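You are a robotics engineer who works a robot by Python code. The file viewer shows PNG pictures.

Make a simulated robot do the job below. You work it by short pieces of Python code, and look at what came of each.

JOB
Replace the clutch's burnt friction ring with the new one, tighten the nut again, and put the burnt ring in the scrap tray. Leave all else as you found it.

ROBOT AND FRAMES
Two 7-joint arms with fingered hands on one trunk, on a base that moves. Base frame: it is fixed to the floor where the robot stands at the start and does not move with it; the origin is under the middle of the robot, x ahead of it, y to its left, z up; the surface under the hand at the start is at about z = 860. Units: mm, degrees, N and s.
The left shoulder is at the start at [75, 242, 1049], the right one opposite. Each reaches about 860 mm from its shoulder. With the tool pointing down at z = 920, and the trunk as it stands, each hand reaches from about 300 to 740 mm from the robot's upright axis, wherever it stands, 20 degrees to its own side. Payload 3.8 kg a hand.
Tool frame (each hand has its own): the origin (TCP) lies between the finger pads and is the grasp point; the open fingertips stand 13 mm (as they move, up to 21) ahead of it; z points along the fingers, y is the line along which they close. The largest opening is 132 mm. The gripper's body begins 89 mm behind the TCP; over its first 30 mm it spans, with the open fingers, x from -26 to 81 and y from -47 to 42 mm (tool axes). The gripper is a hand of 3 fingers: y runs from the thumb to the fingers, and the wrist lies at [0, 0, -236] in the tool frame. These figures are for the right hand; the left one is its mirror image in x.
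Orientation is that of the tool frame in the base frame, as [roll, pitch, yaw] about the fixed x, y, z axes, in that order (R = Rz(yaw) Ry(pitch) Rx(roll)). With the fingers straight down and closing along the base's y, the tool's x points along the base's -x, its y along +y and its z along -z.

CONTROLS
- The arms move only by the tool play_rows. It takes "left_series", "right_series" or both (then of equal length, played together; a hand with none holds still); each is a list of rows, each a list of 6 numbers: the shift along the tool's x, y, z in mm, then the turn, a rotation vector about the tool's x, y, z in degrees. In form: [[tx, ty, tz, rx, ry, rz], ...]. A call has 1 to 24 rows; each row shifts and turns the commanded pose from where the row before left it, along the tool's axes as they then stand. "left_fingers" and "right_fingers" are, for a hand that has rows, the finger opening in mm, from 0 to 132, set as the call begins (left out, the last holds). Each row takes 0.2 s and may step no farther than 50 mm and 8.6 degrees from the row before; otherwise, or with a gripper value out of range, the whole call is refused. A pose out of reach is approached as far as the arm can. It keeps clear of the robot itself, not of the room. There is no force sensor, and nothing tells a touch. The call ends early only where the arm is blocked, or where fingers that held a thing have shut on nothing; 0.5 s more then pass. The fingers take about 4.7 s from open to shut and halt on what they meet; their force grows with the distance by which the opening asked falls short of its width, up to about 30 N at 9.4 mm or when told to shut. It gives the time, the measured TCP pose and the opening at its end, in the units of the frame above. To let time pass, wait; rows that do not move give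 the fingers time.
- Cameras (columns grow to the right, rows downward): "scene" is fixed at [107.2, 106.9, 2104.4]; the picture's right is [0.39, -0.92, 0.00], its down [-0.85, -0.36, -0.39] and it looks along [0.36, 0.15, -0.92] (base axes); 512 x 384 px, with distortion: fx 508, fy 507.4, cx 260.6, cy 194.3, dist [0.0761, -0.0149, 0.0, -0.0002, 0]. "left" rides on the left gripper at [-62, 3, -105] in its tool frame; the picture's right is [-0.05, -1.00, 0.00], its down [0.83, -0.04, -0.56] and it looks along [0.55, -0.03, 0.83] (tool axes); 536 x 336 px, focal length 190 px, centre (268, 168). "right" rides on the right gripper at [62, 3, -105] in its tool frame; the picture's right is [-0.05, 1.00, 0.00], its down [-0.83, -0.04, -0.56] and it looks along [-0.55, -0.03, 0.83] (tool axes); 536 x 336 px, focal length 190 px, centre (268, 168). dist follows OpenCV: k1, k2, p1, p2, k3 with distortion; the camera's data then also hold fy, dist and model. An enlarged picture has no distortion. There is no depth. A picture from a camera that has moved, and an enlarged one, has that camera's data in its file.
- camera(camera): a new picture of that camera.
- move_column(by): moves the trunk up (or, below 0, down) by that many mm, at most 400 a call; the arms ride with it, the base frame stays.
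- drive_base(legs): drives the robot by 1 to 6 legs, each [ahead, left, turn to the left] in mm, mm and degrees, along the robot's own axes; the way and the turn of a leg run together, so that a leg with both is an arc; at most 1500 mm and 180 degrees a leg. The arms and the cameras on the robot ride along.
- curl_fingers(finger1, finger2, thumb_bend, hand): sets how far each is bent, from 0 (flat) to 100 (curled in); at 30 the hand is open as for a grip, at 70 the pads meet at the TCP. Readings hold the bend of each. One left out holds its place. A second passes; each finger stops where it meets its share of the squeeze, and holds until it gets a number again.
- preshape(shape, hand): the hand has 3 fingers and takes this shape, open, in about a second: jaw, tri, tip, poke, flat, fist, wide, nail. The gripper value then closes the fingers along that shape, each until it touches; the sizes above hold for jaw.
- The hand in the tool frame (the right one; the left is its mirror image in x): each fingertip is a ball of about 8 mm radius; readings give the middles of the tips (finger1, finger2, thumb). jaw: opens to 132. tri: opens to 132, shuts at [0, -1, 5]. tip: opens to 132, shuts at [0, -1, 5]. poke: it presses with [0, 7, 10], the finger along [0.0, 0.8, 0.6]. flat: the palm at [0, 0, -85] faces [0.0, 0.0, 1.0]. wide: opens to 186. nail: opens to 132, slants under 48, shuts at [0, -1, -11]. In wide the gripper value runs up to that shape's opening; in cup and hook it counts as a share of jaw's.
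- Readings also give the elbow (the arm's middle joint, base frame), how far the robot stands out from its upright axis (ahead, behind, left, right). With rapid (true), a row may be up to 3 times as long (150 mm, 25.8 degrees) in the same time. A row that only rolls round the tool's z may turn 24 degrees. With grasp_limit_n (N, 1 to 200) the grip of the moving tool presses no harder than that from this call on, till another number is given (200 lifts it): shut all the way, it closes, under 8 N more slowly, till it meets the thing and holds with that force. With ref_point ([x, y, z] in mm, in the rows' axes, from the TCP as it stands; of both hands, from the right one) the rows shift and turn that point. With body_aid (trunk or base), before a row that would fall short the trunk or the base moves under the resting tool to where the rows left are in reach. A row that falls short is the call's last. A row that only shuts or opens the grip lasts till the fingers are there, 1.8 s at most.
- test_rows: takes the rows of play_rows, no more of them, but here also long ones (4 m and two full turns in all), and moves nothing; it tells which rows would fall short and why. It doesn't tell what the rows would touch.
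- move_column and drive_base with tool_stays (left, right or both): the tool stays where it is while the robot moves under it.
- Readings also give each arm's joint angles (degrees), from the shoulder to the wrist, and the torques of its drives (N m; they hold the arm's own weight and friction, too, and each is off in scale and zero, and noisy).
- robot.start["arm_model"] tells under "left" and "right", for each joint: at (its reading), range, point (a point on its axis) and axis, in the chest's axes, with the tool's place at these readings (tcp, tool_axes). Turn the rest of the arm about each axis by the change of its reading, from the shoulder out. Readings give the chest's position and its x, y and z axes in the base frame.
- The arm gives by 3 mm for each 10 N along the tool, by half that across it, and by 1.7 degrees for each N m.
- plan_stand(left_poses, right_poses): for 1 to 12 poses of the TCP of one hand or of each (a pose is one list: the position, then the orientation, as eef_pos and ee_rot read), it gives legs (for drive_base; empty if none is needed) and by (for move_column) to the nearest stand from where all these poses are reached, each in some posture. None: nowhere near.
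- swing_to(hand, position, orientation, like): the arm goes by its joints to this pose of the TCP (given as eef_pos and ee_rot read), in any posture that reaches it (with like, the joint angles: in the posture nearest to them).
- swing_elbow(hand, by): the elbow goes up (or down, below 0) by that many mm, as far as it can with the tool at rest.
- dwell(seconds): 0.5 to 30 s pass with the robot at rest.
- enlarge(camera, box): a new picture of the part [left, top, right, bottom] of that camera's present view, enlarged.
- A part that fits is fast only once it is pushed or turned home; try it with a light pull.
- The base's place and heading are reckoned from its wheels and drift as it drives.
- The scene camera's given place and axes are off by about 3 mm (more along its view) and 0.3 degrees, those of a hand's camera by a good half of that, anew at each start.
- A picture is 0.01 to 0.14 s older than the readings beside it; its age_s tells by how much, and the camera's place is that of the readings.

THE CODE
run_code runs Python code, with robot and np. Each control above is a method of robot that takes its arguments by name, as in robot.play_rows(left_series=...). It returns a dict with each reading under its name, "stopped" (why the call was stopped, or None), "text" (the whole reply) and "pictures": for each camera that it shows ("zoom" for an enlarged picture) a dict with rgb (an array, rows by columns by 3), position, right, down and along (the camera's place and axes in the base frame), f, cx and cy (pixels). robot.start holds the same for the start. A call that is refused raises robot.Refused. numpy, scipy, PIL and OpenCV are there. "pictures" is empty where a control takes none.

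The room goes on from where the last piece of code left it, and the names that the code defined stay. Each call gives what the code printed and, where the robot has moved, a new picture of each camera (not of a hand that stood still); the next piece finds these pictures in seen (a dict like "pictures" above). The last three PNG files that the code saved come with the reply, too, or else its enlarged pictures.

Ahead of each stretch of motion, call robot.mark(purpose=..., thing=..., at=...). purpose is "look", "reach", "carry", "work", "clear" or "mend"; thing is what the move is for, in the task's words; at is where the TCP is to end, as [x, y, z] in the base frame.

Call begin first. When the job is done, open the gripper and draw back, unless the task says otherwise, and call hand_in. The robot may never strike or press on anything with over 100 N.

Request:
begin()

```text
The code runs in /workdir/runs/start0.
t: 0.0
left_eef_pos: [341.8, 352.1, 1096.7]
left_ee_rot: [-180.0, 0.0, -180.0]
left_width: 132.0
left_shape: jaw
left_bend: [30.0, 30.0, 30.0]
left_fingertips: [[-12.0, 73.2, 5.1], [11.7, 74.4, 4.7], [-0.9, -74.8, 3.4]]
left_joint angles: [38.8, 118.3, 27.2, 109.7, -50.0, 111.6, -47.1]
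left_joint torques: [3.43, 15.04, 4.4, -2.58, 0.02, 0.04, -0.08]
left_elbow: [129.1, 518.7, 1207.0]
right_eef_pos: [439.1, 4.6, 1101.8]
right_ee_rot: [180.0, 0.1, -180.0]
right_width: 131.9
right_shape: jaw
right_bend: [30.0, 30.0, 30.0]
right_fingertips: [[12.7, 74.1, 5.7], [-11.8, 74.8, 4.9], [0.4, -75.3, 3.9]]
right_joint angles: [136.1, 39.1, -56.5, 85.0, 110.9, -115.2, -5.4]
right_joint torques: [12.02, 3.25, 4.54, -1.09, 0.12, -0.03, 0.06]
right_elbow: [386.8, -255.6, 1202.1]
trunk travel left (down, up): [-362.0, 120.0]
robot x, y, heading: [0.9, -0.7, -0.1]
stands out: [485.0, 280.0, 596.0, 327.0]
chest position: [43.7, 0.9, 1061.2]
chest axes: [[0.8826, 0.0, -0.4701], [0.0, 1.0, 0.0], [0.4701, 0.0, 0.8826]]
at 0 s; pictures: scene, right, left
```

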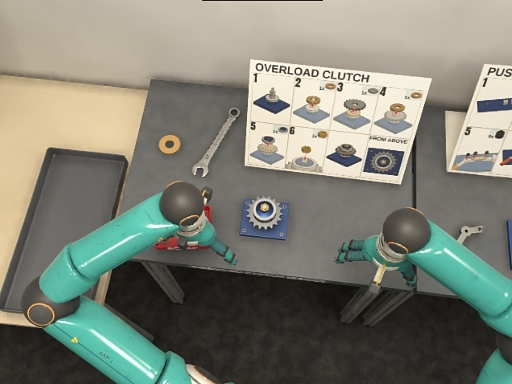

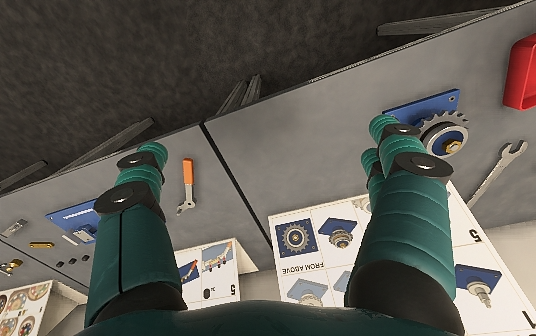

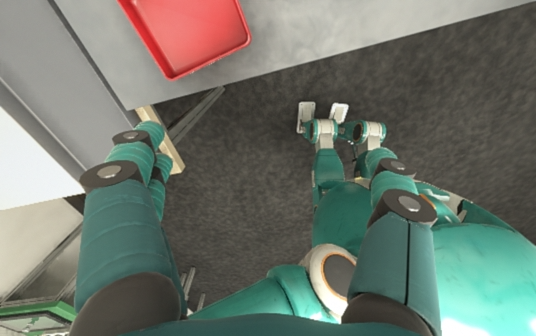

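```python
from PIL import Image
def sv(p,name,scale=1):
    im=Image.fromarray(np.asarray(p['rgb']).astype(np.uint8))
    if scale!=1: im=im.resize((int(im.width*scale),int(im.height*scale)),Image.LANCZOS)
    im.save(name)
def zoom(cam,box,name=None,scale=1):
    r=robot.enlarge(camera=cam,box=box)
    p=r['pictures']['zoom']
    if name: sv(p,name,scale)
    return p
z1=zoom('scene',[240,55,340,130],'a.png')
z2=zoom('scene',[330,65,436,145],'b.png')
z3=zoom('scene',[240,110,340,185],'c.png')
print({k:(v if k!='rgb' else v.shape) for k,v in z1.items()})
print(robot.start.keys()); print(robot.start['arm_model'])
```

```text
{'position': array([ 107.2,  106.9, 2104.4]), 'right': array([ 0.39  , -0.9208,  0.    ]), 'down': array([-0.8472, -0.3588, -0.3919]), 'along': array([ 0.3609,  0.1528, -0.92  ]), 'f': 2607.4, 'cx': 105.6, 'cy': 712.5, 'age_s': 0.047, 'rgb': (384, 512, 3)}
dict_keys(['stopped', 'text', 't', 'left_eef_pos', 'left_ee_rot', 'left_width', 'left_shape', 'left_bend', 'left_fingertips', 'left_joint angles', 'left_joint torques', 'left_elbow', 'right_eef_pos', 'right_ee_rot', 'right_width', 'right_shape', 'right_bend', 'right_fingertips', 'right_joint angles', 'right_joint torques', 'right_elbow', 'trunk travel left (down, up)', 'robot x, y, heading', 'stands out', 'chest position', 'chest axes', 'pictures', 'arm_model'])
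{'left': {'at': [38.81, 118.26, 27.2, 109.71, -49.98, 111.59, -47.12], 'range': [[-66.0, 170.0], [-23.0, 147.0], [-147.0, 147.0], [2.0, 144.0], [-164.0, 164.0], [-115.0, 115.0], [-172.0, 172.0]], 'point': [[20.0, 173.9, 0.0], [32.8, 241.6, 4.3], [21.1, 328.0, 46.2], [6.2, 519.2, 168.7], [47.7, 480.3, 250.6], [134.4, 352.3, 381.2], [160.3, 352.3, 332.7]], 'axis': [[0.0, -0.9553, -0.2955], [0.7792, -0.1852, 0.5987], [0.1203, -0.8934, -0.4329], [0.9032, 0.2795, -0.3257], [-0.4284, 0.6326, -0.6453], [0.6005, 0.7329, 0.3198], [-0.4703, 0.0002, 0.8825]], 'slides': [False, False, False, False, False, False, False], 'tcp': [245.6, 352.3, 172.6], 'tool_axes': [[-0.8825, -0.0002, -0.4703], [-0.0001, 1.0, -0.0002], [0.4703, -0.0002, -0.8825]]}, 'right': {'at': [136.07, 39.12, -56.5, 84.98, 110.86, -115.17, -5.42], 'range': [[-66.0, 170.0], [-23.0, 147.0], [-147.0, 147.0], [2.0, 144.0], [-164.0, 164.0], [-115.0, 115.0], [-172.0, 172.0]], 'point': [[20.0, -173.9, 0.0], [34.2, -232.5, 33.5], [96.4, -248.0, 105.9], [236.3, -256.7, 285.3], [243.9, -178.0, 346.0], [218.7, 4.3, 430.1], [244.6, 4.3, 381.6]], 'axis': [[0.0, -0.9553, 0.2955], [0.7202, -0.205, -0.6628], [0.6436, -0.1593, 0.7486], [-0.7436, -0.362, 0.5622], [-0.1244, 0.901, 0.4156], [0.8787, -0.0946, 0.4679], [0.47, 0.0, -0.8826]], 'slides': [False, False, False, False, False, False, False], 'tcp': [329.8, 4.3, 221.5], 'tool_axes': [[-0.8826, 0.0, -0.47], [0.0, 1.0, 0.0], [0.47, 0.0, -0.8826]]}}
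at 0 s; pictures: a.png, b.png, c.png
```

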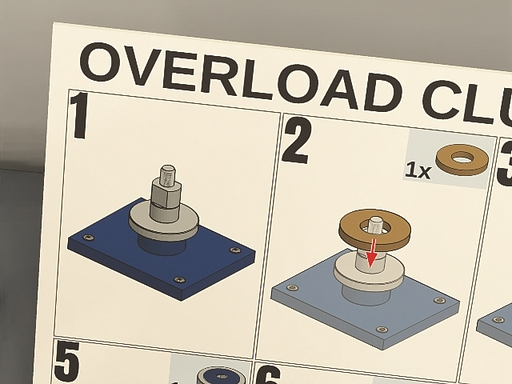

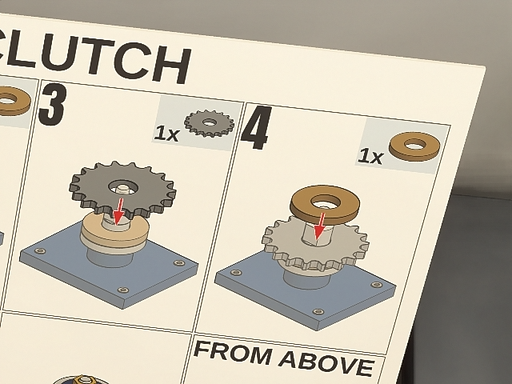

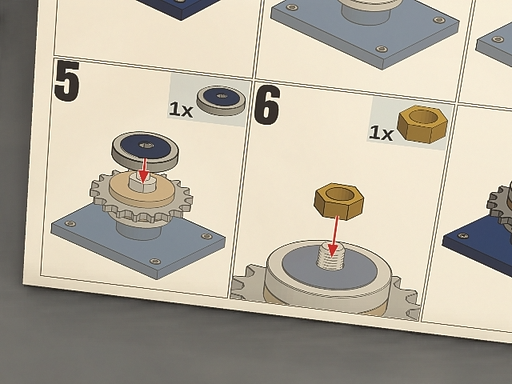

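```python
z1=zoom('scene',[320,125,410,190],'a.png',2)
z2=zoom('scene',[228,185,304,245],'b.png',2)
z3=zoom('scene',[145,100,255,185],'c.png',2)
```

```text
at 0 s; pictures: a.png, b.png, c.png
```

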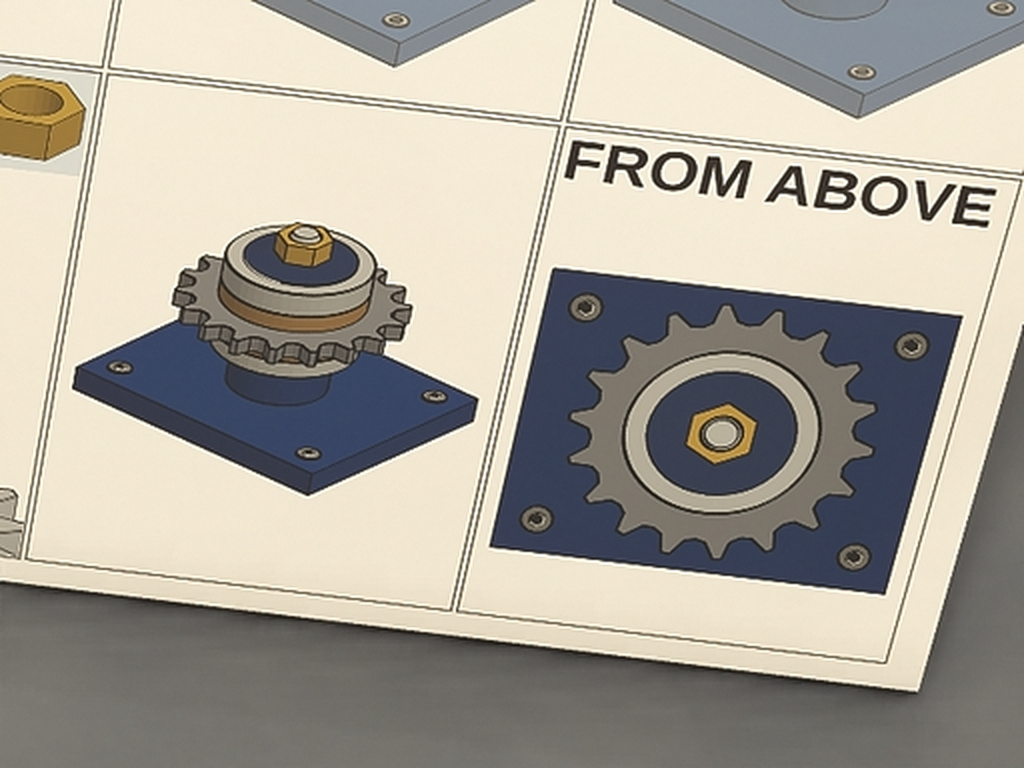

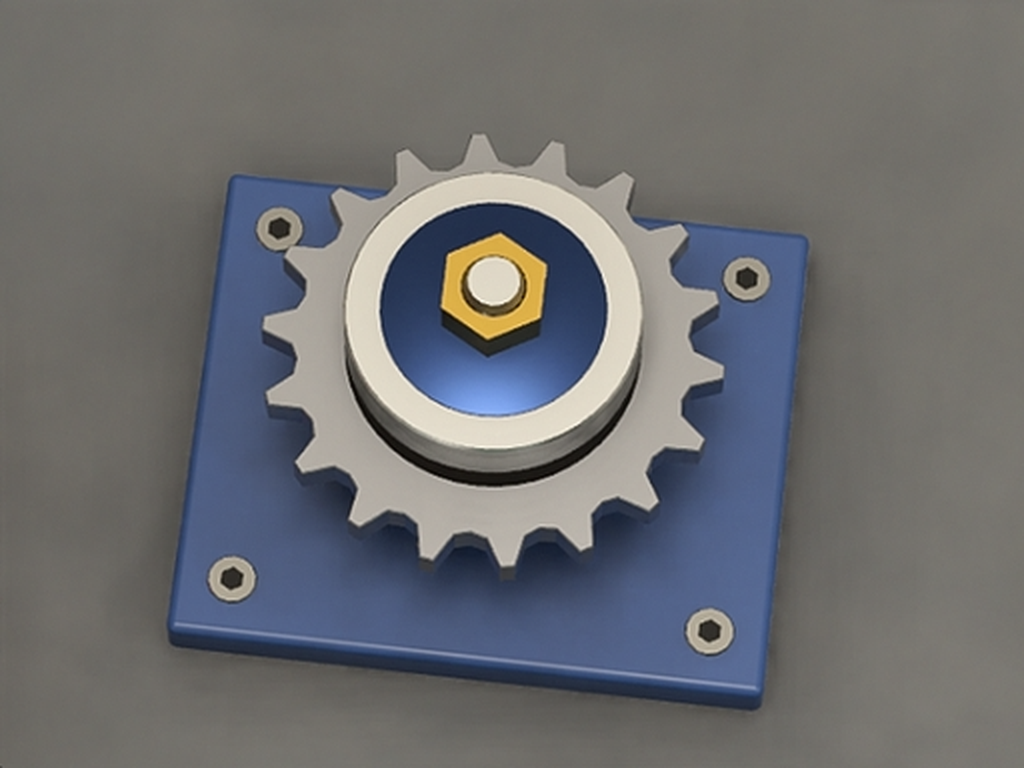

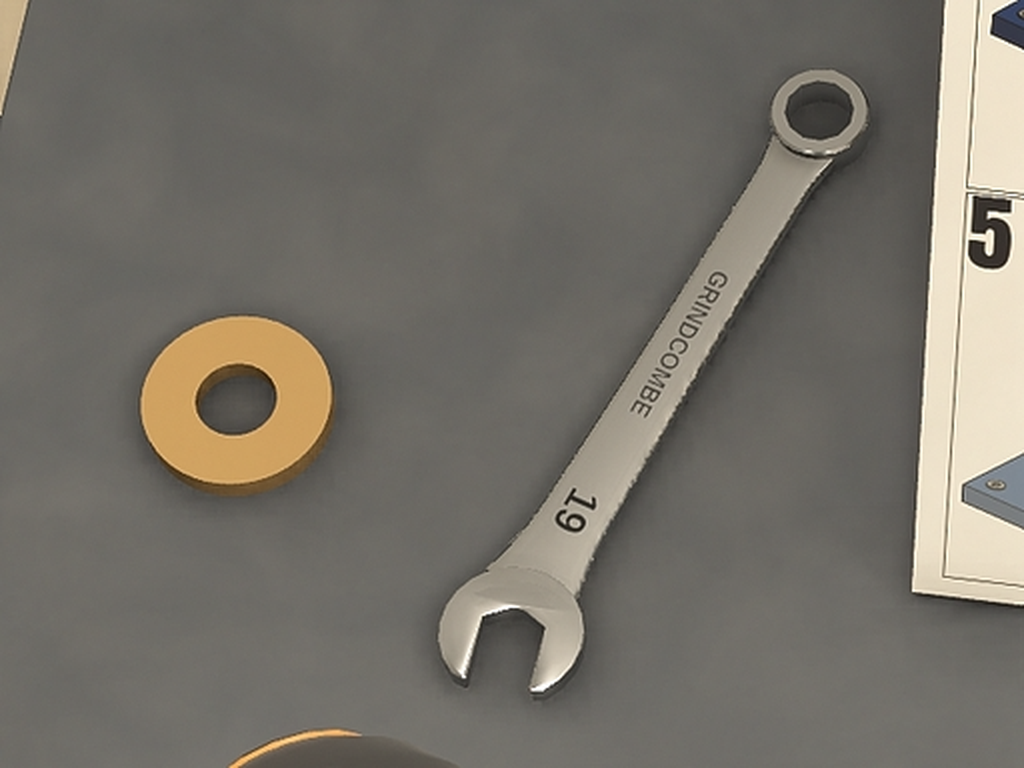

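```python
z4=zoom('right',[390,85,490,170],'a.png',2)
z5=zoom('scene',[250,75,300,118],'b.png',2)
z6=zoom('scene',[245,120,295,168],'c.png',2)
```

```text
at 0 s; pictures: a.png, b.png, c.png
```

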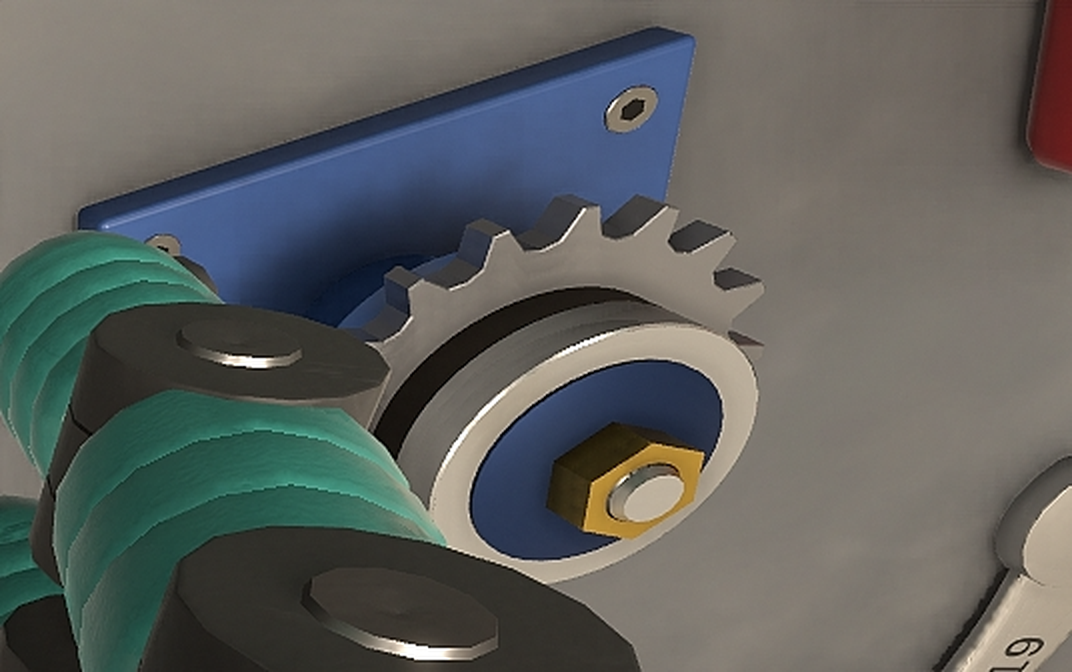

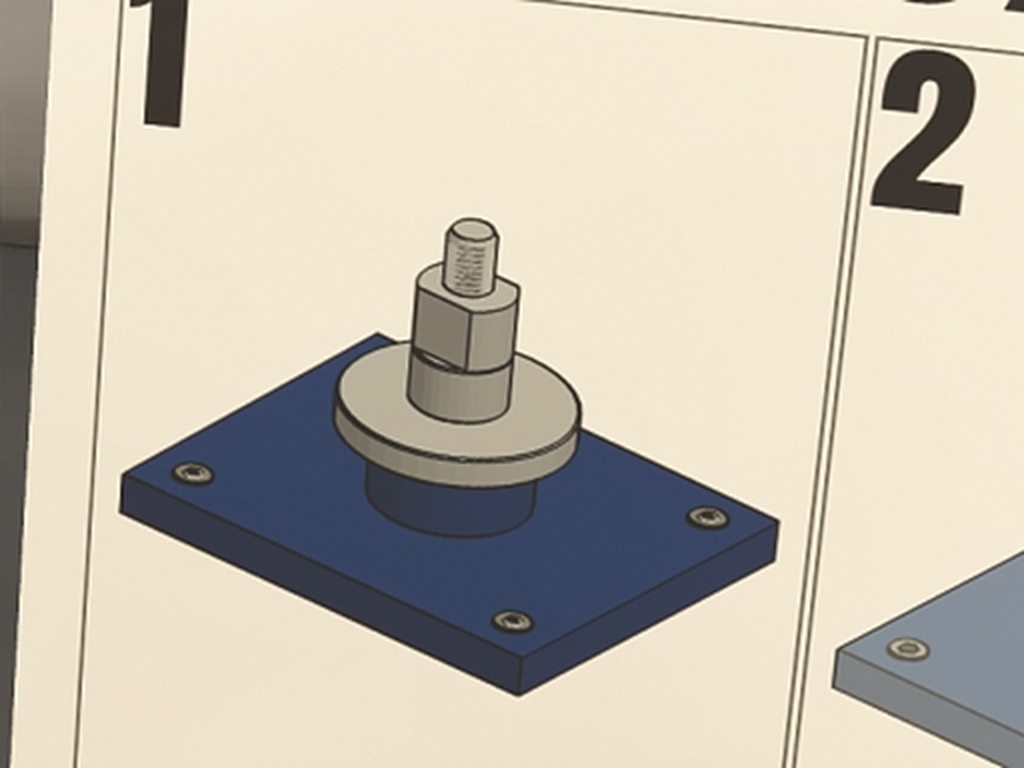

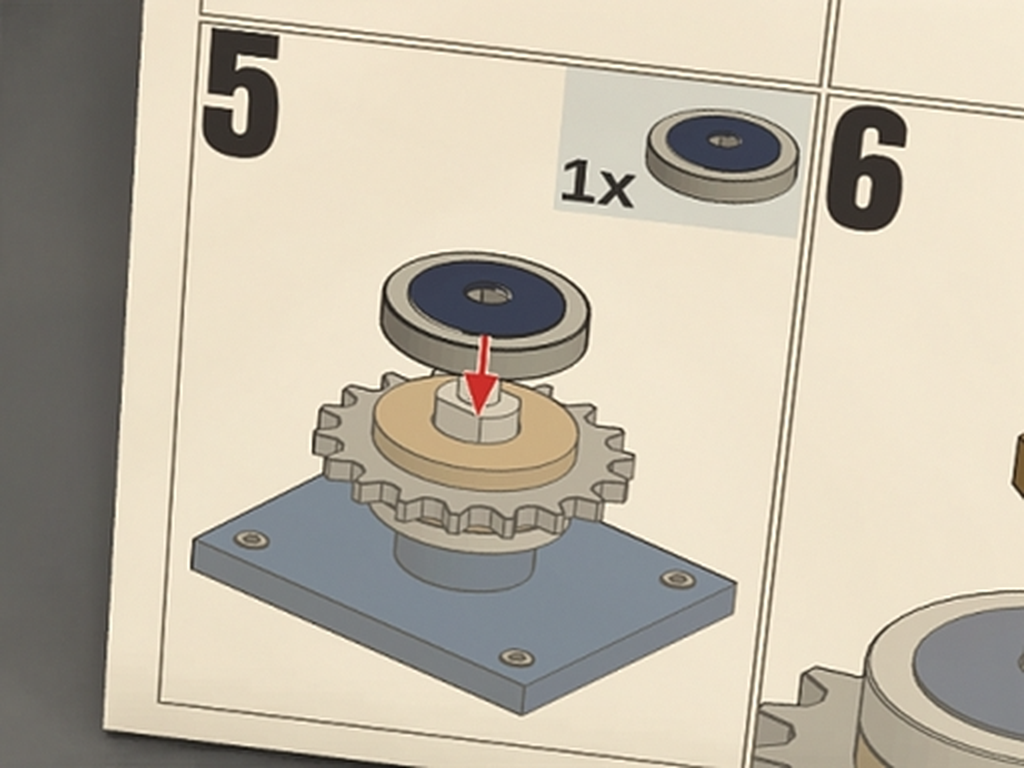

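```python
import cv2
from scipy.spatial.transform import Rotation as Rot
from scipy.optimize import least_squares
np.set_printoptions(precision=2,suppress=True,linewidth=160)
def ray(p,u,v):
    x=(u-p['cx'])/p['f']; y=(v-p['cy'])/p.get('fy',p['f'])
    if 'dist' in p and p['dist'] is not None:
        K=np.eye(3); q=cv2.undistortPoints(np.array([[[x,y]]],float),K,np.array(p['dist'],float)); x,y=q[0,0]
    d=np.array(p['along'])+x*np.array(p['right'])+y*np.array(p['down'])
    return np.array(p['position'],float),d/np.linalg.norm(d)
def onz(p,u,v,z):
    o,d=ray(p,u,v); return o+d*(z-o[2])/d[2]
def proj(p,X):
    X=np.atleast_2d(np.array(X,float))-np.array(p['position'])
    c=np.stack([X@np.array(p['right']),X@np.array(p['down']),X@np.array(p['along'])],1)
    x=c[:,0]/c[:,2]; y=c[:,1]/c[:,2]
    if 'dist' in p and p['dist'] is not None:
        k1,k2,p1,p2,k3=p['dist']; r2=x*x+y*y; s=1+k1*r2+k2*r2*r2+k3*r2**3
        x,y=x*s+2*p1*x*y+p2*(r2+2*x*x), y*s+p1*(r2+2*y*y)+2*p2*x*y
    return np.stack([p['cx']+p['f']*x,p['cy']+p.get('fy',p['f'])*y],1)
def tri(*rs):
    A=np.zeros((3,3));b=np.zeros(3)
    for o,d in rs:
        M=np.eye(3)-np.outer(d,d);A+=M;b+=M@o
    X=np.linalg.solve(A,b)
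    return X,[round(float(np.linalg.norm((np.eye(3)-np.outer(d,d))@(X-o))),2) for o,d in rs]
for z in (z2,z3,z4): print({k:(v if k!='rgb' else v.shape) for k,v in z.items()})
print('stud top',tri(ray(z2,494/2,280/2),ray(z4,653/2,497/2)))
print('screw FL',tri(ray(z2,232/2,579/2),ray(z4,631/2,108/2)))
print('plate corner FL top',tri(ray(z2,168/2,627/2),ray(z4,695/2,38/2)))
print('plate corner FL bot',tri(ray(z2,170/2,645/2),ray(z4,660/2,27/2)))
print('plate corner FR top',tri(ray(z2,763/2,692/2),ray(z4,79/2,227/2)))
for n,(u,v) in dict(FL=(232,579),FR=(710,631),BL=(280,228),BR=(746,279)).items(): print(n,onz(z2,u/2,v/2,870))
for n,(u,v) in dict(ring=(236,400),wring=(819,111),wopen=(510,640)).items(): print(n,onz(z3,u/2,v/2,866))
print({k:(v if k!='rgb' else v.shape) for k,v in robot.start['pictures']['scene'].items()})
```

```text
{'position': array([ 107.2,  106.9, 2104.4]), 'right': array([ 0.39, -0.92,  0.  ]), 'down': array([-0.85, -0.36, -0.39]), 'along': array([ 0.36,  0.15, -0.92]), 'f': 3250.6, 'cx': 221.6, 'cy': 59.3, 'age_s': 0.047, 'rgb': (384, 512, 3)}
{'position': array([ 107.2,  106.9, 2104.4]), 'right': array([ 0.39, -0.92,  0.  ]), 'down': array([-0.85, -0.36, -0.39]), 'along': array([ 0.36,  0.15, -0.92]), 'f': 2299.0, 'cx': 529.1, 'cy': 426.0, 'age_s': 0.047, 'rgb': (384, 512, 3)}
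{'position': array([ 378.2,    7.8, 1206. ]), 'right': array([0.05, 1.  , 0.  ]), 'down': array([ 0.83, -0.04,  0.55]), 'along': array([ 0.55, -0.03, -0.83]), 'f': 750.3, 'cx': -411.9, 'cy': 328.1, 'age_s': 0.017, 'rgb': (336, 536, 3)}
stud top (array([526.25, 276.04, 958.04]), [3.62, 3.62])
screw FL (array([475.96, 309.74, 881.07]), [3.14, 3.14])
plate corner FL top (array([462.52, 317.53, 879.6 ]), [2.91, 2.91])
plate corner FL bot (array([461.87, 317.1 , 871.07]), [2.77, 2.77])
plate corner FR top (array([497.75, 204.77, 874.06]), [2.89, 2.89])
FL [482.61 311.78 870.  ]
FR [509.8  219.49 870.  ]
BL [555.95 333.21 870.  ]
BR [582.76 241.09 870.  ]
ring [633.26 602.45 866.  ]
wring [796.82 480.55 866.  ]
wopen [592.53 490.16 866.  ]
{'position': array([ 107.2,  106.9, 2104.4]), 'right': array([ 0.39, -0.92,  0.  ]), 'down': array([-0.85, -0.36, -0.39]), 'along': array([ 0.36,  0.15, -0.92]), 'f': 508.0, 'cx': 260.6, 'cy': 194.3, 'fy': 507.4, 'dist': array([ 0.08, -0.01,  0.  , -0.  ,  0.  ]), 'model': 'radial', 'age_s': 0.047, 'rgb': (384, 512, 3)}
at 0 s; pictures: none, as the robot has not moved
```

```python
S0=robot.start['pictures']
zw1=zoom('scene',[205,98,265,143],'a.png',2)
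zw2=zoom('scene',[172,140,232,185],'b.png',2)
zw3=zoom('right',[446,125,536,215],'c.png',2)
for n,(u,v) in dict(eL=(142,260),eR=(400,291),backL=(151,79),sheetL=(245,166),sheetR=(401,184),trayA=(155,248),trayB=(211,205)).items(): print(n,onz(S0['scene'],u,v,865))
for n,(u,v) in dict(eL=(125,109),eR=(535,3),tray1=(170,78),tray2=(250,42)).items(): print(n,onz(S0['left'],u,v,865),onz(S0['left'],u,v,890))
```

```text
eL [313.11 516.09 865.  ]
eR [489.84 -99.7  865.  ]
backL [805.44 749.17 865.  ]
sheetL [653.89 384.37 865.  ]
sheetR [766.51 -19.54 865.  ]
trayA [353.29 500.9  865.  ]
trayB [514.43 420.76 865.  ]
eL [291.55 602.54 865.  ] [299.88 584.19 890.  ]
eR [464.62  -3.11 865.  ] [460.11  23.47 890.  ]
tray1 [346.22 511.28 865.  ] [350.49 499.7  890.  ]
tray2 [401.4  381.62 865.  ] [401.58 379.66 890.  ]
at 0 s; pictures: a.png, b.png, c.png
```

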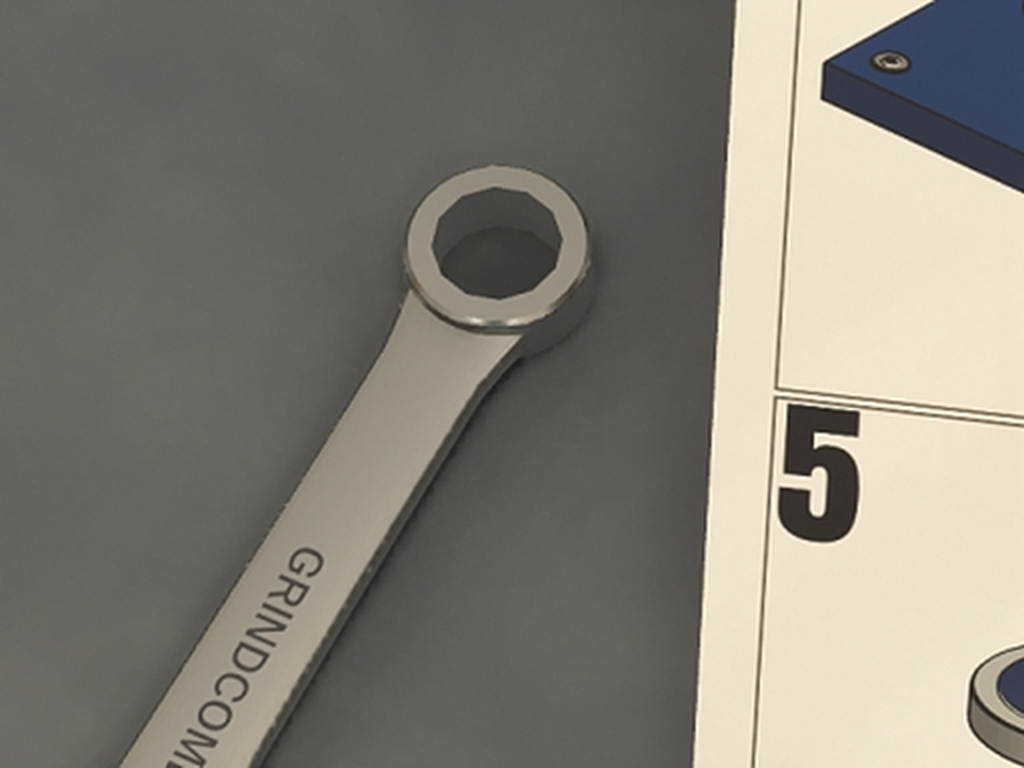

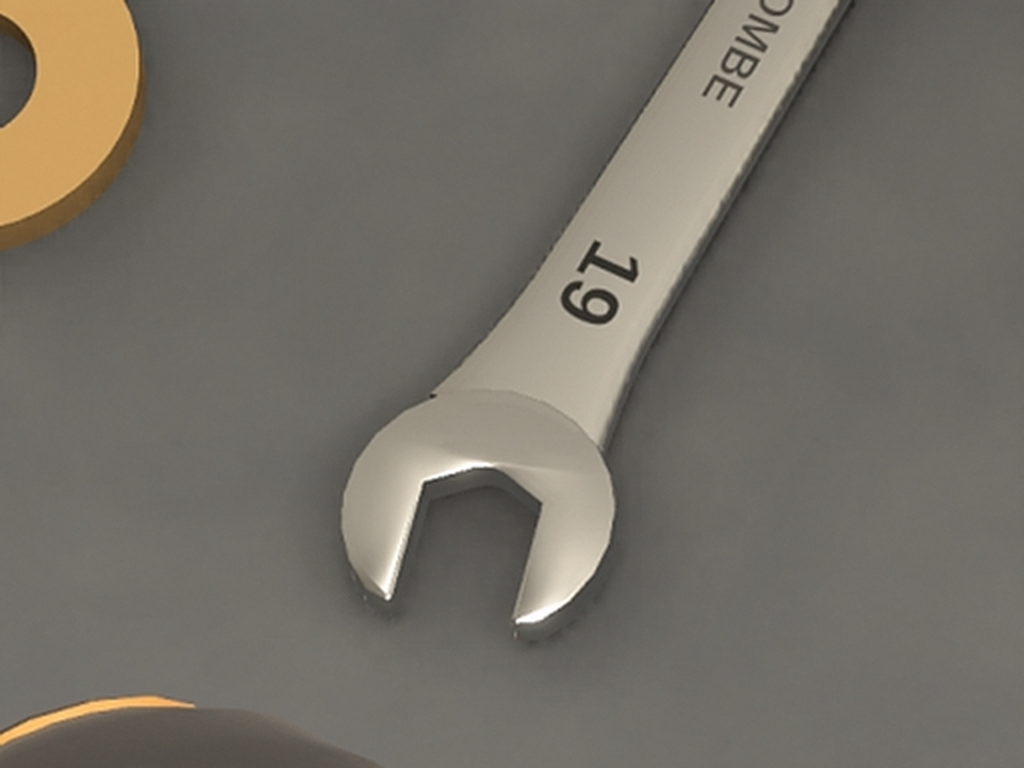

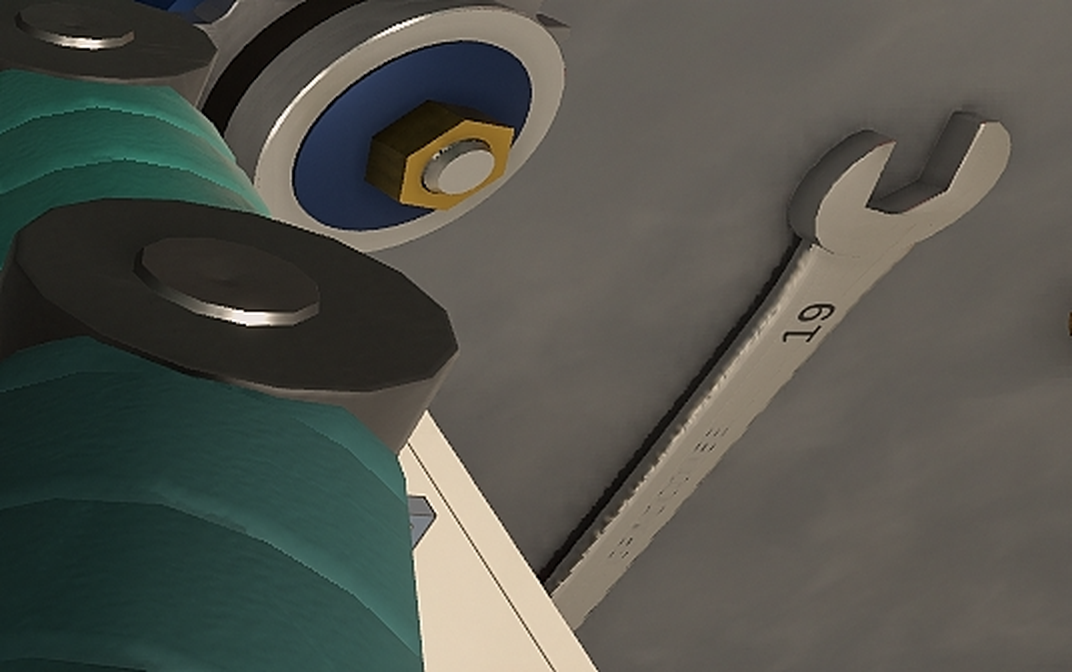

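```python
AM=robot.start['arm_model']
def fk(side,q,chest_p,chest_R,full=False):
    m=AM[side]; R=np.eye(3); t=np.zeros(3); pts=[];axs=[]
    for i in range(7):
        a=np.array(m['axis'][i]);a=a/np.linalg.norm(a); p=np.array(m['point'][i])
        pts.append(chest_p+chest_R@(R@p+t)); axs.append(chest_R@R@a)
        Ri=Rot.from_rotvec(a*np.radians(q[i]-m['at'][i])).as_matrix()
        t=R@(p-Ri@p)+t; R=R@Ri
    P=chest_p+chest_R@(R@np.array(m['tcp'])+t); RR=chest_R@R@np.array(m['tool_axes']).T
    return (P,RR,np.array(pts),np.array(axs)) if full else (P,RR)
def Rz(a): return Rot.from_euler('z',a,degrees=True).as_matrix()
def Rdown(a):  # tool z down, tool x pointing at azimuth a
    c,s=np.cos(np.radians(a)),np.sin(np.radians(a))
    return np.array([[c,s,0],[s,-c,0],[0,0,-1.]])
def ik(side,P,R,cp,cR,q0):
    rg=np.array(AM[side]['range'])
    q0=np.clip(q0,rg[:,0]+.5,rg[:,1]-.5)
    def f(q):
        p,r=fk(side,q,cp,cR)
        return np.r_[p-P,300*Rot.from_matrix(r@R.T).as_rotvec(),0.01*(q-q0)]
    s=least_squares(f,q0,bounds=(rg[:,0],rg[:,1]))
    return s.x,np.linalg.norm(s.fun[:6])
st=robot.start
cp0=np.array(st['chest position']);cR0=np.array(st['chest axes']).T
print(fk('left',st['left_joint angles'],cp0,cR0))
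print('toe',onz(S0['left'],307,103,20),onz(S0['left'],340,104,20))
for u,v in [(140,140),(170,150)]:
    b=Rz(16)@np.array([u,v,0.]); cp=b+Rz(16)@cp0; cR=Rz(16)@cR0
    print('stand',b)
    for n,s,P,a in [('wr','left',[725,484,875],177),('ring','left',[633,602,875],196),('tray','left',[430,460,900],196),('clutchL','left',[527,276,930],196),('clutchLup','left',[527,276,1010],196),
        ('w1','left',[527-37,276+130,950],286),('w2','left',[527+50,276+125,950],248),('w3','left',[527-110,276+78,950],325),
        ('nut','right',[527,276,950],196),('nutup','right',[527,276,1020],196),('wait','right',[570,120,1030],196)]:
        q,e=ik(s,np.array(P,float),Rdown(a),cp,cR,np.array(st[s+'_joint angles']))
        print(n,q,round(e,1),fk(s,q,cp,cR,True)[2][3])
def eul(R): return [float(x) for x in Rot.from_matrix(R).as_euler('xyz',degrees=True)]
print(robot.plan_stand(left_poses=[[725,484,875]+eul(Rdown(177)),[633,602,875]+eul(Rdown(196)),[430,460,900]+eul(Rdown(196)),[527,276,930]+eul(Rdown(196)),[490,406,950]+eul(Rdown(286))],right_poses=[[527,276,950]+eul(Rdown(196))])['text'])
print('sheet TL',tri(ray(S0['scene'],250,60),ray(S0['right'],536,330)))
print('sheet FROM ABOVE nut',tri(ray(S0['scene'],383.5,161),ray(S0['right'],295,237)))
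print('sheet BR',tri(ray(S0['scene'],401,184),ray(S0['right'],268,216)))
```

```text
(array([ 341.63,  353.31, 1098.18]), array([[-1., -0.,  0.],
       [-0.,  1.,  0.],
       [-0.,  0., -1.]]))
toe [102.55 101.67  20.  ] [ 106.67 -100.82   20.  ]
stand [ 95.99 173.17   0.  ]
wr [-58.03 147.    90.01  85.84 -77.76  66.91 -65.05] 148.0 [ 275.48  665.33 1138.56]
ring [-59.81 147.    90.    74.26 -76.32  78.87 -58.09] 51.1 [ 275.47  667.04 1132.28]
tray [-11.68 147.    45.74 121.08 -55.99  61.3  -30.08] 0.0 [ 219.23  628.94 1264.77]
clutchL [-42.45 147.    90.01 117.28 -68.71  68.92 -13.23] 124.1 [ 267.11  649.56 1192.24]
clutchLup [-32.5  147.    90.01 112.21 -59.4   74.91 -15.94] 122.6 [ 254.04  639.04 1224.31]
w1 [-42.19 147.    89.99 108.83 -66.66  83.58  68.69] 24.4 [ 266.84  649.29 1193.1 ]
w2 [-45.17 147.    90.01 100.77 -69.28  78.96  22.66] 77.1 [ 269.65  652.4  1183.08]
w3 [-36.23 147.    89.99 122.91 -62.51  79.7  121.51] 24.4 [ 259.62  643.   1212.57]
nut [ 119.35   44.99  -61.82  104.24  100.83 -102.44   -2.29] 0.0 [ 567.35  -11.99 1116.8 ]
nutup [ 126.23   44.65  -58.48   98.22  106.76 -108.33   -3.66] 0.0 [ 559.12   -3.34 1154.66]
wait [ 118.26   70.78  -52.1   109.78  111.79 -111.47  -17.56] 0.0 [ 535.13 -152.   1147.2 ]
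stand [122.07 191.05   0.  ]
wr [-57.37 147.    90.01  88.94 -77.56  68.09 -61.95] 134.5 [ 301.51  682.58 1140.87]
ring [-59.23 147.    90.    77.88 -76.21  80.47 -54.47] 34.0 [ 301.57  684.37 1134.32]
tray [ -8.33 147.    45.42 127.13 -55.92  59.58 -25.1 ] 0.0 [ 237.31  643.63 1272.75]
clutchL [-40.78 147.    90.01 120.95 -67.63  68.    -9.58] 124.8 [ 291.41  665.69 1197.77]
clutchLup [-30.41 147.    90.01 115.62 -57.58  73.91 -12.55] 122.2 [ 276.66  654.71 1230.71]
w1 [-40.32 147.    89.99 113.84 -65.36  82.63  73.64] 22.0 [ 290.89  665.21 1199.27]
w2 [-43.78 147.    90.01 104.91 -68.28  78.9   26.81] 71.0 [ 294.49  668.84 1187.77]
w3 [-33.56 147.    89.99 127.63 -60.61  77.64 126.04] 27.9 [ 281.79  658.05 1221.02]
nut [ 118.76   47.21  -60.54  111.5   102.84 -102.15    2.93] 0.0 [ 593.64   -7.19 1117.3 ]
nutup [ 125.89   47.1   -57.05  105.43  109.7  -107.74    1.65] 0.0 [ 585.46    0.4  1156.18]
wait [ 117.87   74.93  -50.56  116.14  115.55 -110.43  -14.56] 0.0 [ 550.19 -154.93 1150.51]
legs: [[150.0, 150.0, 0.0]]
by: 0.0
sheet TL (array([ 815.28,  440.08, 1092.35]), [5.88, 5.88])
sheet FROM ABOVE nut (array([787.5 ,  50.36, 908.95]), [4.48, 4.48])
sheet BR (array([774.85, -16.6 , 847.95]), [4.67, 4.67])
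at 0 s; pictures: scene
```

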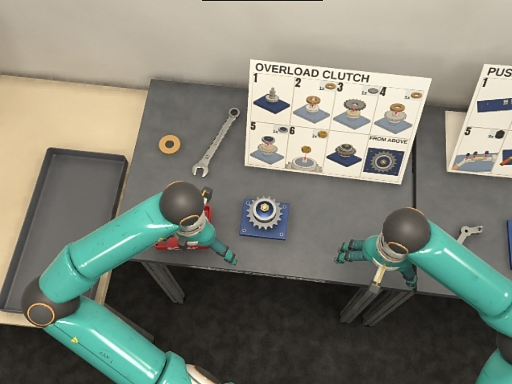

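```python
sc=S0['scene']
BL=onz(sc,244.6,165.8,862);BR=onz(sc,401,184.5,862)
e=(BR-BL)/np.linalg.norm(BR-BL); n=np.array([-e[1],e[0],0])
def f(x):
    d=n*x[0]+np.array([0,0,x[1]]); return np.r_[proj(sc,BL+d)[0]-[250,59.5],proj(sc,BR+d)[0]-[432,78]]
s=least_squares(f,[150,150]);print(BL,BR,n,s.x,s.fun, 'TL',BL+n*s.x[0]+[0,0,s.x[1]])
seed=np.array([120,45,-60,100,100,-100,0.])
for u,v in [(150,170),(180,160)]:
    b=Rz(16)@np.array([u,v,0.]); cp=b+Rz(16)@cp0; cR=Rz(16)@cR0
    print('stand',b)
    for n_,s,P,a in [('wr','left',[725,484,875],177),('wrup','left',[725,484,975],177),('ring','left',[633,602,875],196),('tray','left',[430,460,900],196),('clutchL','left',[527,276,930],196),('clutchLup','left',[527,276,1010],196),
        ('w1','left',[527-37,276+130,950],286),('w2','left',[527+50,276+125,950],248),('w3','left',[527-110,276+78,950],325)]:
        q,e=ik(s,np.array(P,float),Rdown(a),cp,cR,seed*[1,1,-1,1,-1,-1,-1])
        print(n_,q,round(e,1),fk(s,q,cp,cR,True)[2][3])
# nut corners / wrench jaw directions
nc=[(499,232),(547,262),(541,312),(490,338),(441,310),(447,256)]
C=np.array([onz(z2,u/2,v/2,950) for u,v in nc]);c=C.mean(0);print(c,[(round(np.degrees(np.arctan2(*(p-c)[1::-1]))%60,1),round(np.linalg.norm(p-c),1)) for p in C])
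for n_,(u,v) in dict(jl0=(422,481),jl1=(390,598),jr0=(541,500),jr1=(515,620),ap=(485,466),hl=(712,0),hr=(845,0)).items(): print(n_,onz(zw2,u/2,v/2,868))
print(onz(zw1,497/2,243/2,875))
```

```text
[655.34 386.29 862.  ] [766.7  -20.27 862.  ] [0.96 0.26 0.  ] [152.14 260.17] [ 0.72 -0.19  0.25  0.3 ] TL [ 802.08  426.48 1122.17]
stand [ 97.33 204.76   0.  ]
wr [ 108.5    19.36  -20.26   35.92 -142.1   109.38  -84.21] 0.0 [ 437.09  509.99 1034.65]
wrup [ 125.04   17.55  -11.88   16.99 -151.05  110.83  -91.36] 0.0 [ 437.29  477.79 1129.7 ]
ring [  92.97   46.52  -30.38   71.51 -116.04  115.    -56.48] 0.0 [362.54 659.4  997.34]
tray [ 89.2   58.02 -35.35 128.65 -84.34 115.    -2.18] 0.0 [ 318.27  705.89 1007.93]
clutchL [110.18  25.61 -49.11  96.62 -93.93 115.     2.12] 0.0 [ 433.4   531.57 1042.41]
clutchLup [122.51  28.67 -50.55  90.57 -82.91 115.     1.54] 0.0 [ 431.6   528.34 1117.26]
w1 [105.28  48.68 -44.23 112.57 -83.05 115.    87.63] 0.0 [ 377.62  651.33 1057.34]
w2 [109.05  40.88 -47.14  91.13 -92.63 115.    34.7 ] 0.0 [ 403.91  610.7  1061.8 ]
w3 [106.85  42.44 -43.26 125.39 -76.69 115.   146.97] 0.0 [ 397.4   621.74 1054.42]
stand [128.93 203.42   0.  ]
wr [ 101.61   25.81  -26.39   54.93 -131.46  115.    -74.71] 0.0 [ 454.05  550.07 1003.33]
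wrup [ 117.26   31.86  -41.96   47.16 -112.27  115.    -72.61] 0.0 [ 458.17  553.87 1095.73]
ring [  89.52   52.04  -31.33   81.45 -109.92  115.    -50.98] 0.0 [369.94 683.45 994.71]
tray [ 87.15  59.96 -32.61 135.03 -80.96 115.     2.3 ] 0.0 [ 338.2   713.21 1006.36]
clutchL [109.49  27.22 -49.14 104.06 -90.73 115.     8.5 ] 0.0 [ 462.44  539.7  1040.91]
clutchLup [121.76  30.27 -49.47  98.05 -79.65 115.     8.  ] 0.0 [ 460.95  536.81 1115.75]
w1 [104.05  50.64 -42.41 119.43 -79.66 115.    92.95] 0.0 [ 401.25  660.04 1055.77]
w2 [107.66  44.04 -46.5   99.42 -89.   115.    40.36] 0.0 [ 425.75  626.02 1060.11]
w3 [106.38  42.43 -41.32 131.41 -73.08 115.   153.5 ] 0.0 [ 428.31  621.41 1052.79]
[532.06 276.21 950.  ] [(np.float64(17.9), np.float64(10.9)), (np.float64(17.9), np.float64(11.2)), (np.float64(21.0), np.float64(10.5)), (np.float64(18.6), np.float64(10.9)), (np.float64(19.8), np.float64(11.4)), (np.float64(19.5), np.float64(10.8))]
jl0 [595.66 500.97 868.  ]
jl1 [575.21 496.7  868.  ]
jr0 [600.   482.16 868.  ]
jr1 [579.44 476.9  868.  ]
ap [601.95 492.92 868.  ]
hl [692.37 495.39 868.  ]
hr [700.8  475.49 868.  ]
[792.1  477.94 875.  ]
at 0 s; pictures: none, as the robot has not moved
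```

```python
robot.mark(purpose='reach',thing='wrench (step up to the bench)',at=[350,638,1097])
r=robot.drive_base(legs=[[145,187,16]])
print(r['text'])
```

```text
t: 2.4
left_eef_pos: [344.4, 636.9, 1098.7]
left_ee_rot: [180.0, 0.1, -163.7]
left_width: 132.0
left_shape: jaw
left_bend: [30.0, 30.0, 30.0]
left_fingertips: [[-12.0, 73.2, 5.1], [11.7, 74.4, 4.7], [-0.9, -74.8, 3.4]]
left_joint angles: [38.8, 118.3, 27.2, 109.7, -50.0, 111.6, -47.1]
left_joint torques: [3.21, 15.03, 4.41, -2.33, -0.04, 0.01, -0.02]
left_elbow: [95.5, 736.6, 1204.9]
right_eef_pos: [534.7, 330.7, 1102.1]
right_ee_rot: [-180.0, 0.0, -163.6]
right_width: 131.9
right_shape: jaw
right_bend: [30.0, 30.0, 30.0]
right_fingertips: [[12.7, 74.1, 5.7], [-11.8, 74.8, 4.9], [0.4, -75.3, 3.9]]
right_joint angles: [136.1, 39.1, -56.5, 85.0, 110.9, -115.2, -5.4]
right_joint torques: [11.76, 3.39, 4.15, -1.24, 0.03, 0.06, 0.04]
right_elbow: [559.6, 66.6, 1202.3]
trunk travel left (down, up): [-362.0, 120.0]
robot x, y, heading: [118.6, 209.3, 16.2]
stands out: [484.0, 280.0, 595.0, 328.0]
chest position: [157.3, 215.6, 1061.0]
chest axes: [[0.8473, 0.2483, -0.4695], [-0.2807, 0.9598, 0.001], [0.4508, 0.131, 0.883]]
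at 2 s; pictures: scene, right, left
```

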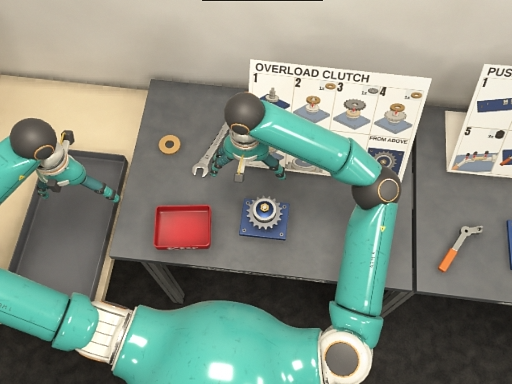

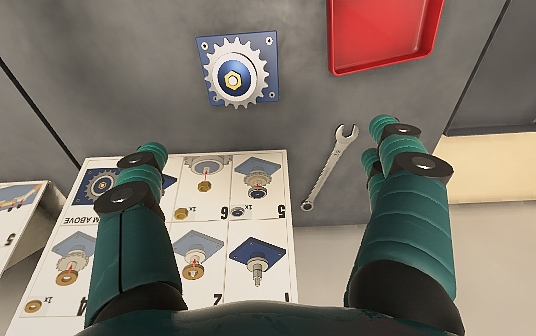

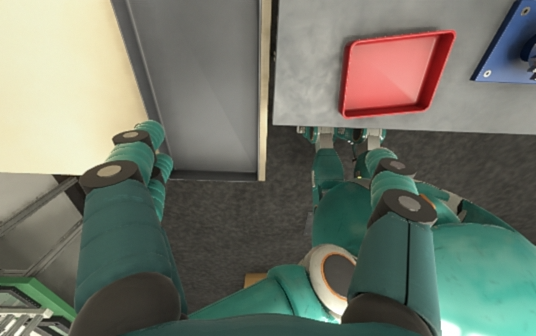

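```python
cur=r
S1=seen
r1c=zoom('right',[180,25,300,112],'a.png',2)
r1w=zoom('right',[270,115,400,220],'b.png',2)
l1c=zoom('left',[420,0,536,90],'c.png',2)
for z in (r1c,r1w,l1c): print({k:(v.tolist() if k not in('rgb',) and hasattr(v,'tolist') else v if k!='rgb' else v.shape) for k,v in z.items()})
```

```text
{'position': [475.0, 316.7, 1206.6], 'right': [-0.2307, 0.973, -0.0], 'down': [0.809, 0.1918, 0.5557], 'along': [0.5407, 0.1282, -0.8314], 'f': 733.0, 'cx': 376.1, 'cy': 552.3, 'age_s': 0.024, 'rgb': (336, 536, 3)}
{'position': [475.0, 316.7, 1206.6], 'right': [-0.2307, 0.973, -0.0], 'down': [0.809, 0.1918, 0.5557], 'along': [0.5407, 0.1282, -0.8314], 'f': 607.4, 'cx': 53.6, 'cy': 169.6, 'age_s': 0.024, 'rgb': (336, 536, 3)}
{'position': [403.3, 656.0, 1202.6], 'right': [0.3316, -0.9434, 0.0001], 'down': [-0.7848, -0.2758, 0.555], 'along': [-0.5237, -0.1841, -0.8319], 'f': 708.6, 'cx': -464.5, 'cy': 627.2, 'age_s': 0.019, 'rgb': (336, 536, 3)}
at 2 s; pictures: a.png, b.png, c.png
```

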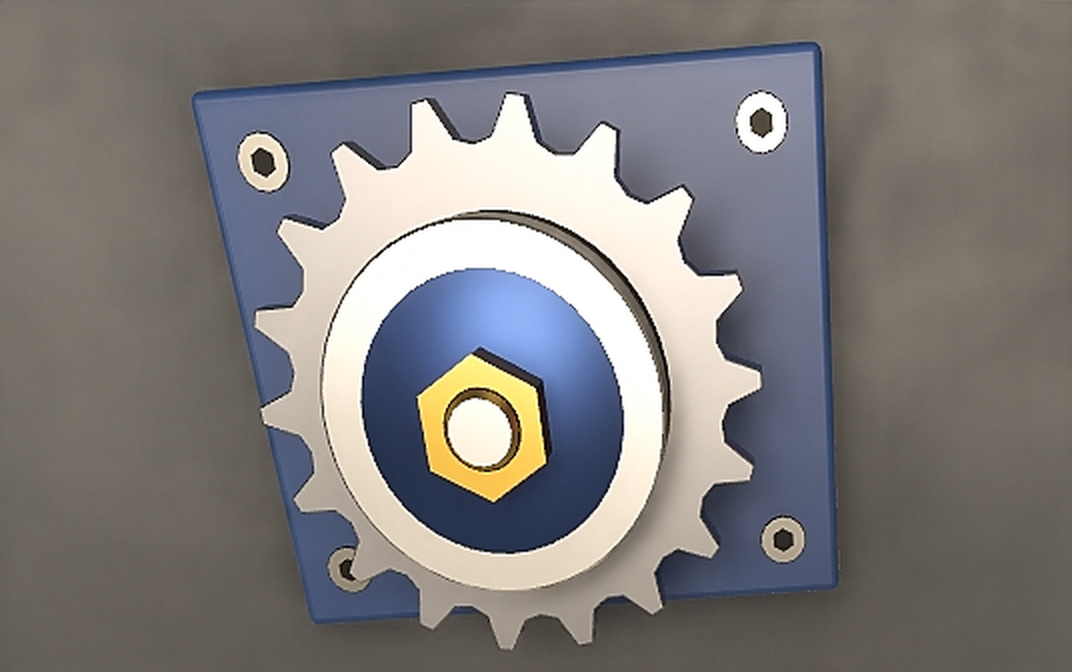

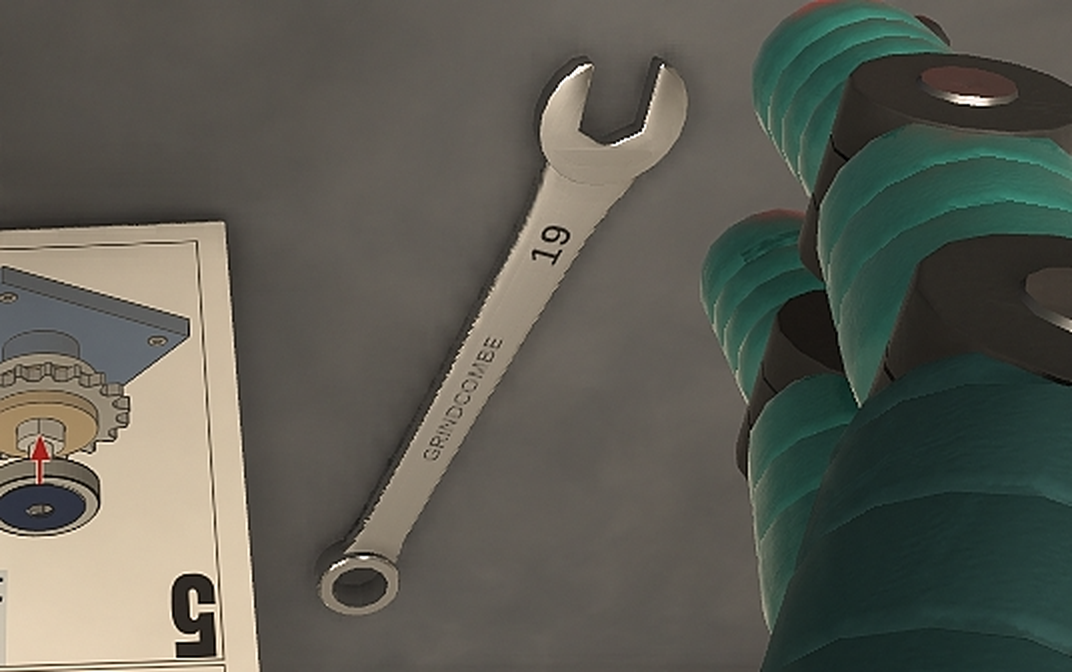

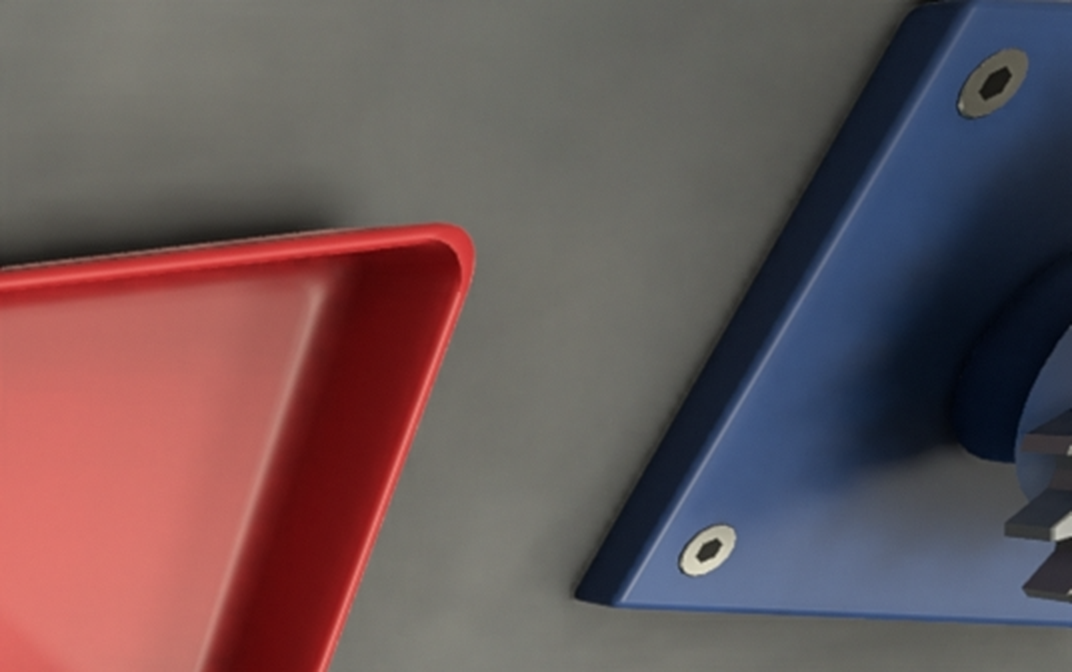

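```python
def r2(p,u,v): return ray(p,u/2,v/2)
def o2(p,u,v,z): return onz(p,u/2,v/2,z)
print('FL',tri(r2(r1c,761.5,122),r2(l1c,708.5,550)), tri(r2(r1c,761.5,122),r2(z4,631,108)))
print('BL',tri(r2(r1c,783,540),r2(l1c,994,83)))
print('stud',tri(r2(r1c,479,432),r2(z4,653,497)))
for z in (868,870,872,874,876):
    P=[o2(r1c,*uv,z) for uv in [(761.5,122),(263,161),(783,540),(349,570)]]
    print(z,np.mean(P,0),np.linalg.norm(P[0]-P[1]),np.linalg.norm(P[0]-P[2]))
nc1=[(475,353),(538,388),(546,462),(494,502),(430,472),(416,397)]
C=np.array([o2(r1c,u,v,950) for u,v in nc1]);c=C.mean(0);print(c,np.array([(np.degrees(np.arctan2(*(p-c)[1::-1]))%60,np.linalg.norm(p-c)) for p in C]))
for n_,a,b,c_ in [('jl0',(643,131),(947,191),(422,481)),('jr0',(580,131),(866,205),(541,500)),('jl1',(666,66),(980,123),(390,598)),('jr1',(594,64),(895,140),(515,620))]:
    print(n_,tri(r2(r1w,*a),r2(zw3,*b)),o2(r1w,*a,870),o2(zw2,*c_,870))
print('ringend',o2(r1w,358,584,877),o2(zw1,497,243,877))
```

```text
FL (array([475.71, 318.65, 874.31]), [1.58, 1.58]) (array([474.85, 318.1 , 871.3 ]), [0.72, 0.72])
BL (array([548.09, 340.9 , 873.67]), [1.67, 1.67])
stud (array([525.65, 283.28, 950.96]), [0.66, 0.66])
868 [525.16 283.25 868.  ] 97.00925281450802 76.87933864268552
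870 [524.86 283.45 870.  ] 96.43625073054756 76.42523741030116
872 [524.57 283.64 872.  ] 95.86324864658708 75.97113617791668
874 [524.27 283.84 874.  ] 95.29024656262663 75.51703494553225
876 [523.97 284.04 876.  ] 94.71724447866617 75.06293371314776
[524.74 283.99 950.  ] [[14.16 11.1 ]
 [16.67 11.15]
 [17.1  10.85]
 [16.8  10.96]
 [17.41 11.28]
 [18.03 11.29]]
jl0 (array([586.96, 508.85, 866.4 ]), [1.74, 1.74]) [584.08 507.22 870.  ] [594.87 500.34 870.  ]
jr0 (array([591.31, 490.94, 865.4 ]), [1.34, 1.34]) [588.43 488.89 870.  ] [599.2  481.55 870.  ]
jl1 (array([567.28, 506.76, 864.41]), [1.95, 1.95]) [563.92 504.16 870.  ] [574.46 496.07 870.  ]
jr1 (array([570.81, 485.25, 865.89]), [1.54, 1.54]) [568.17 483.6  870.  ] [578.68 476.3  870.  ]
ringend [775.59 485.17 877.  ] [790.98 477.33 877.  ]
at 2 s; pictures: none, as the robot has not moved
```

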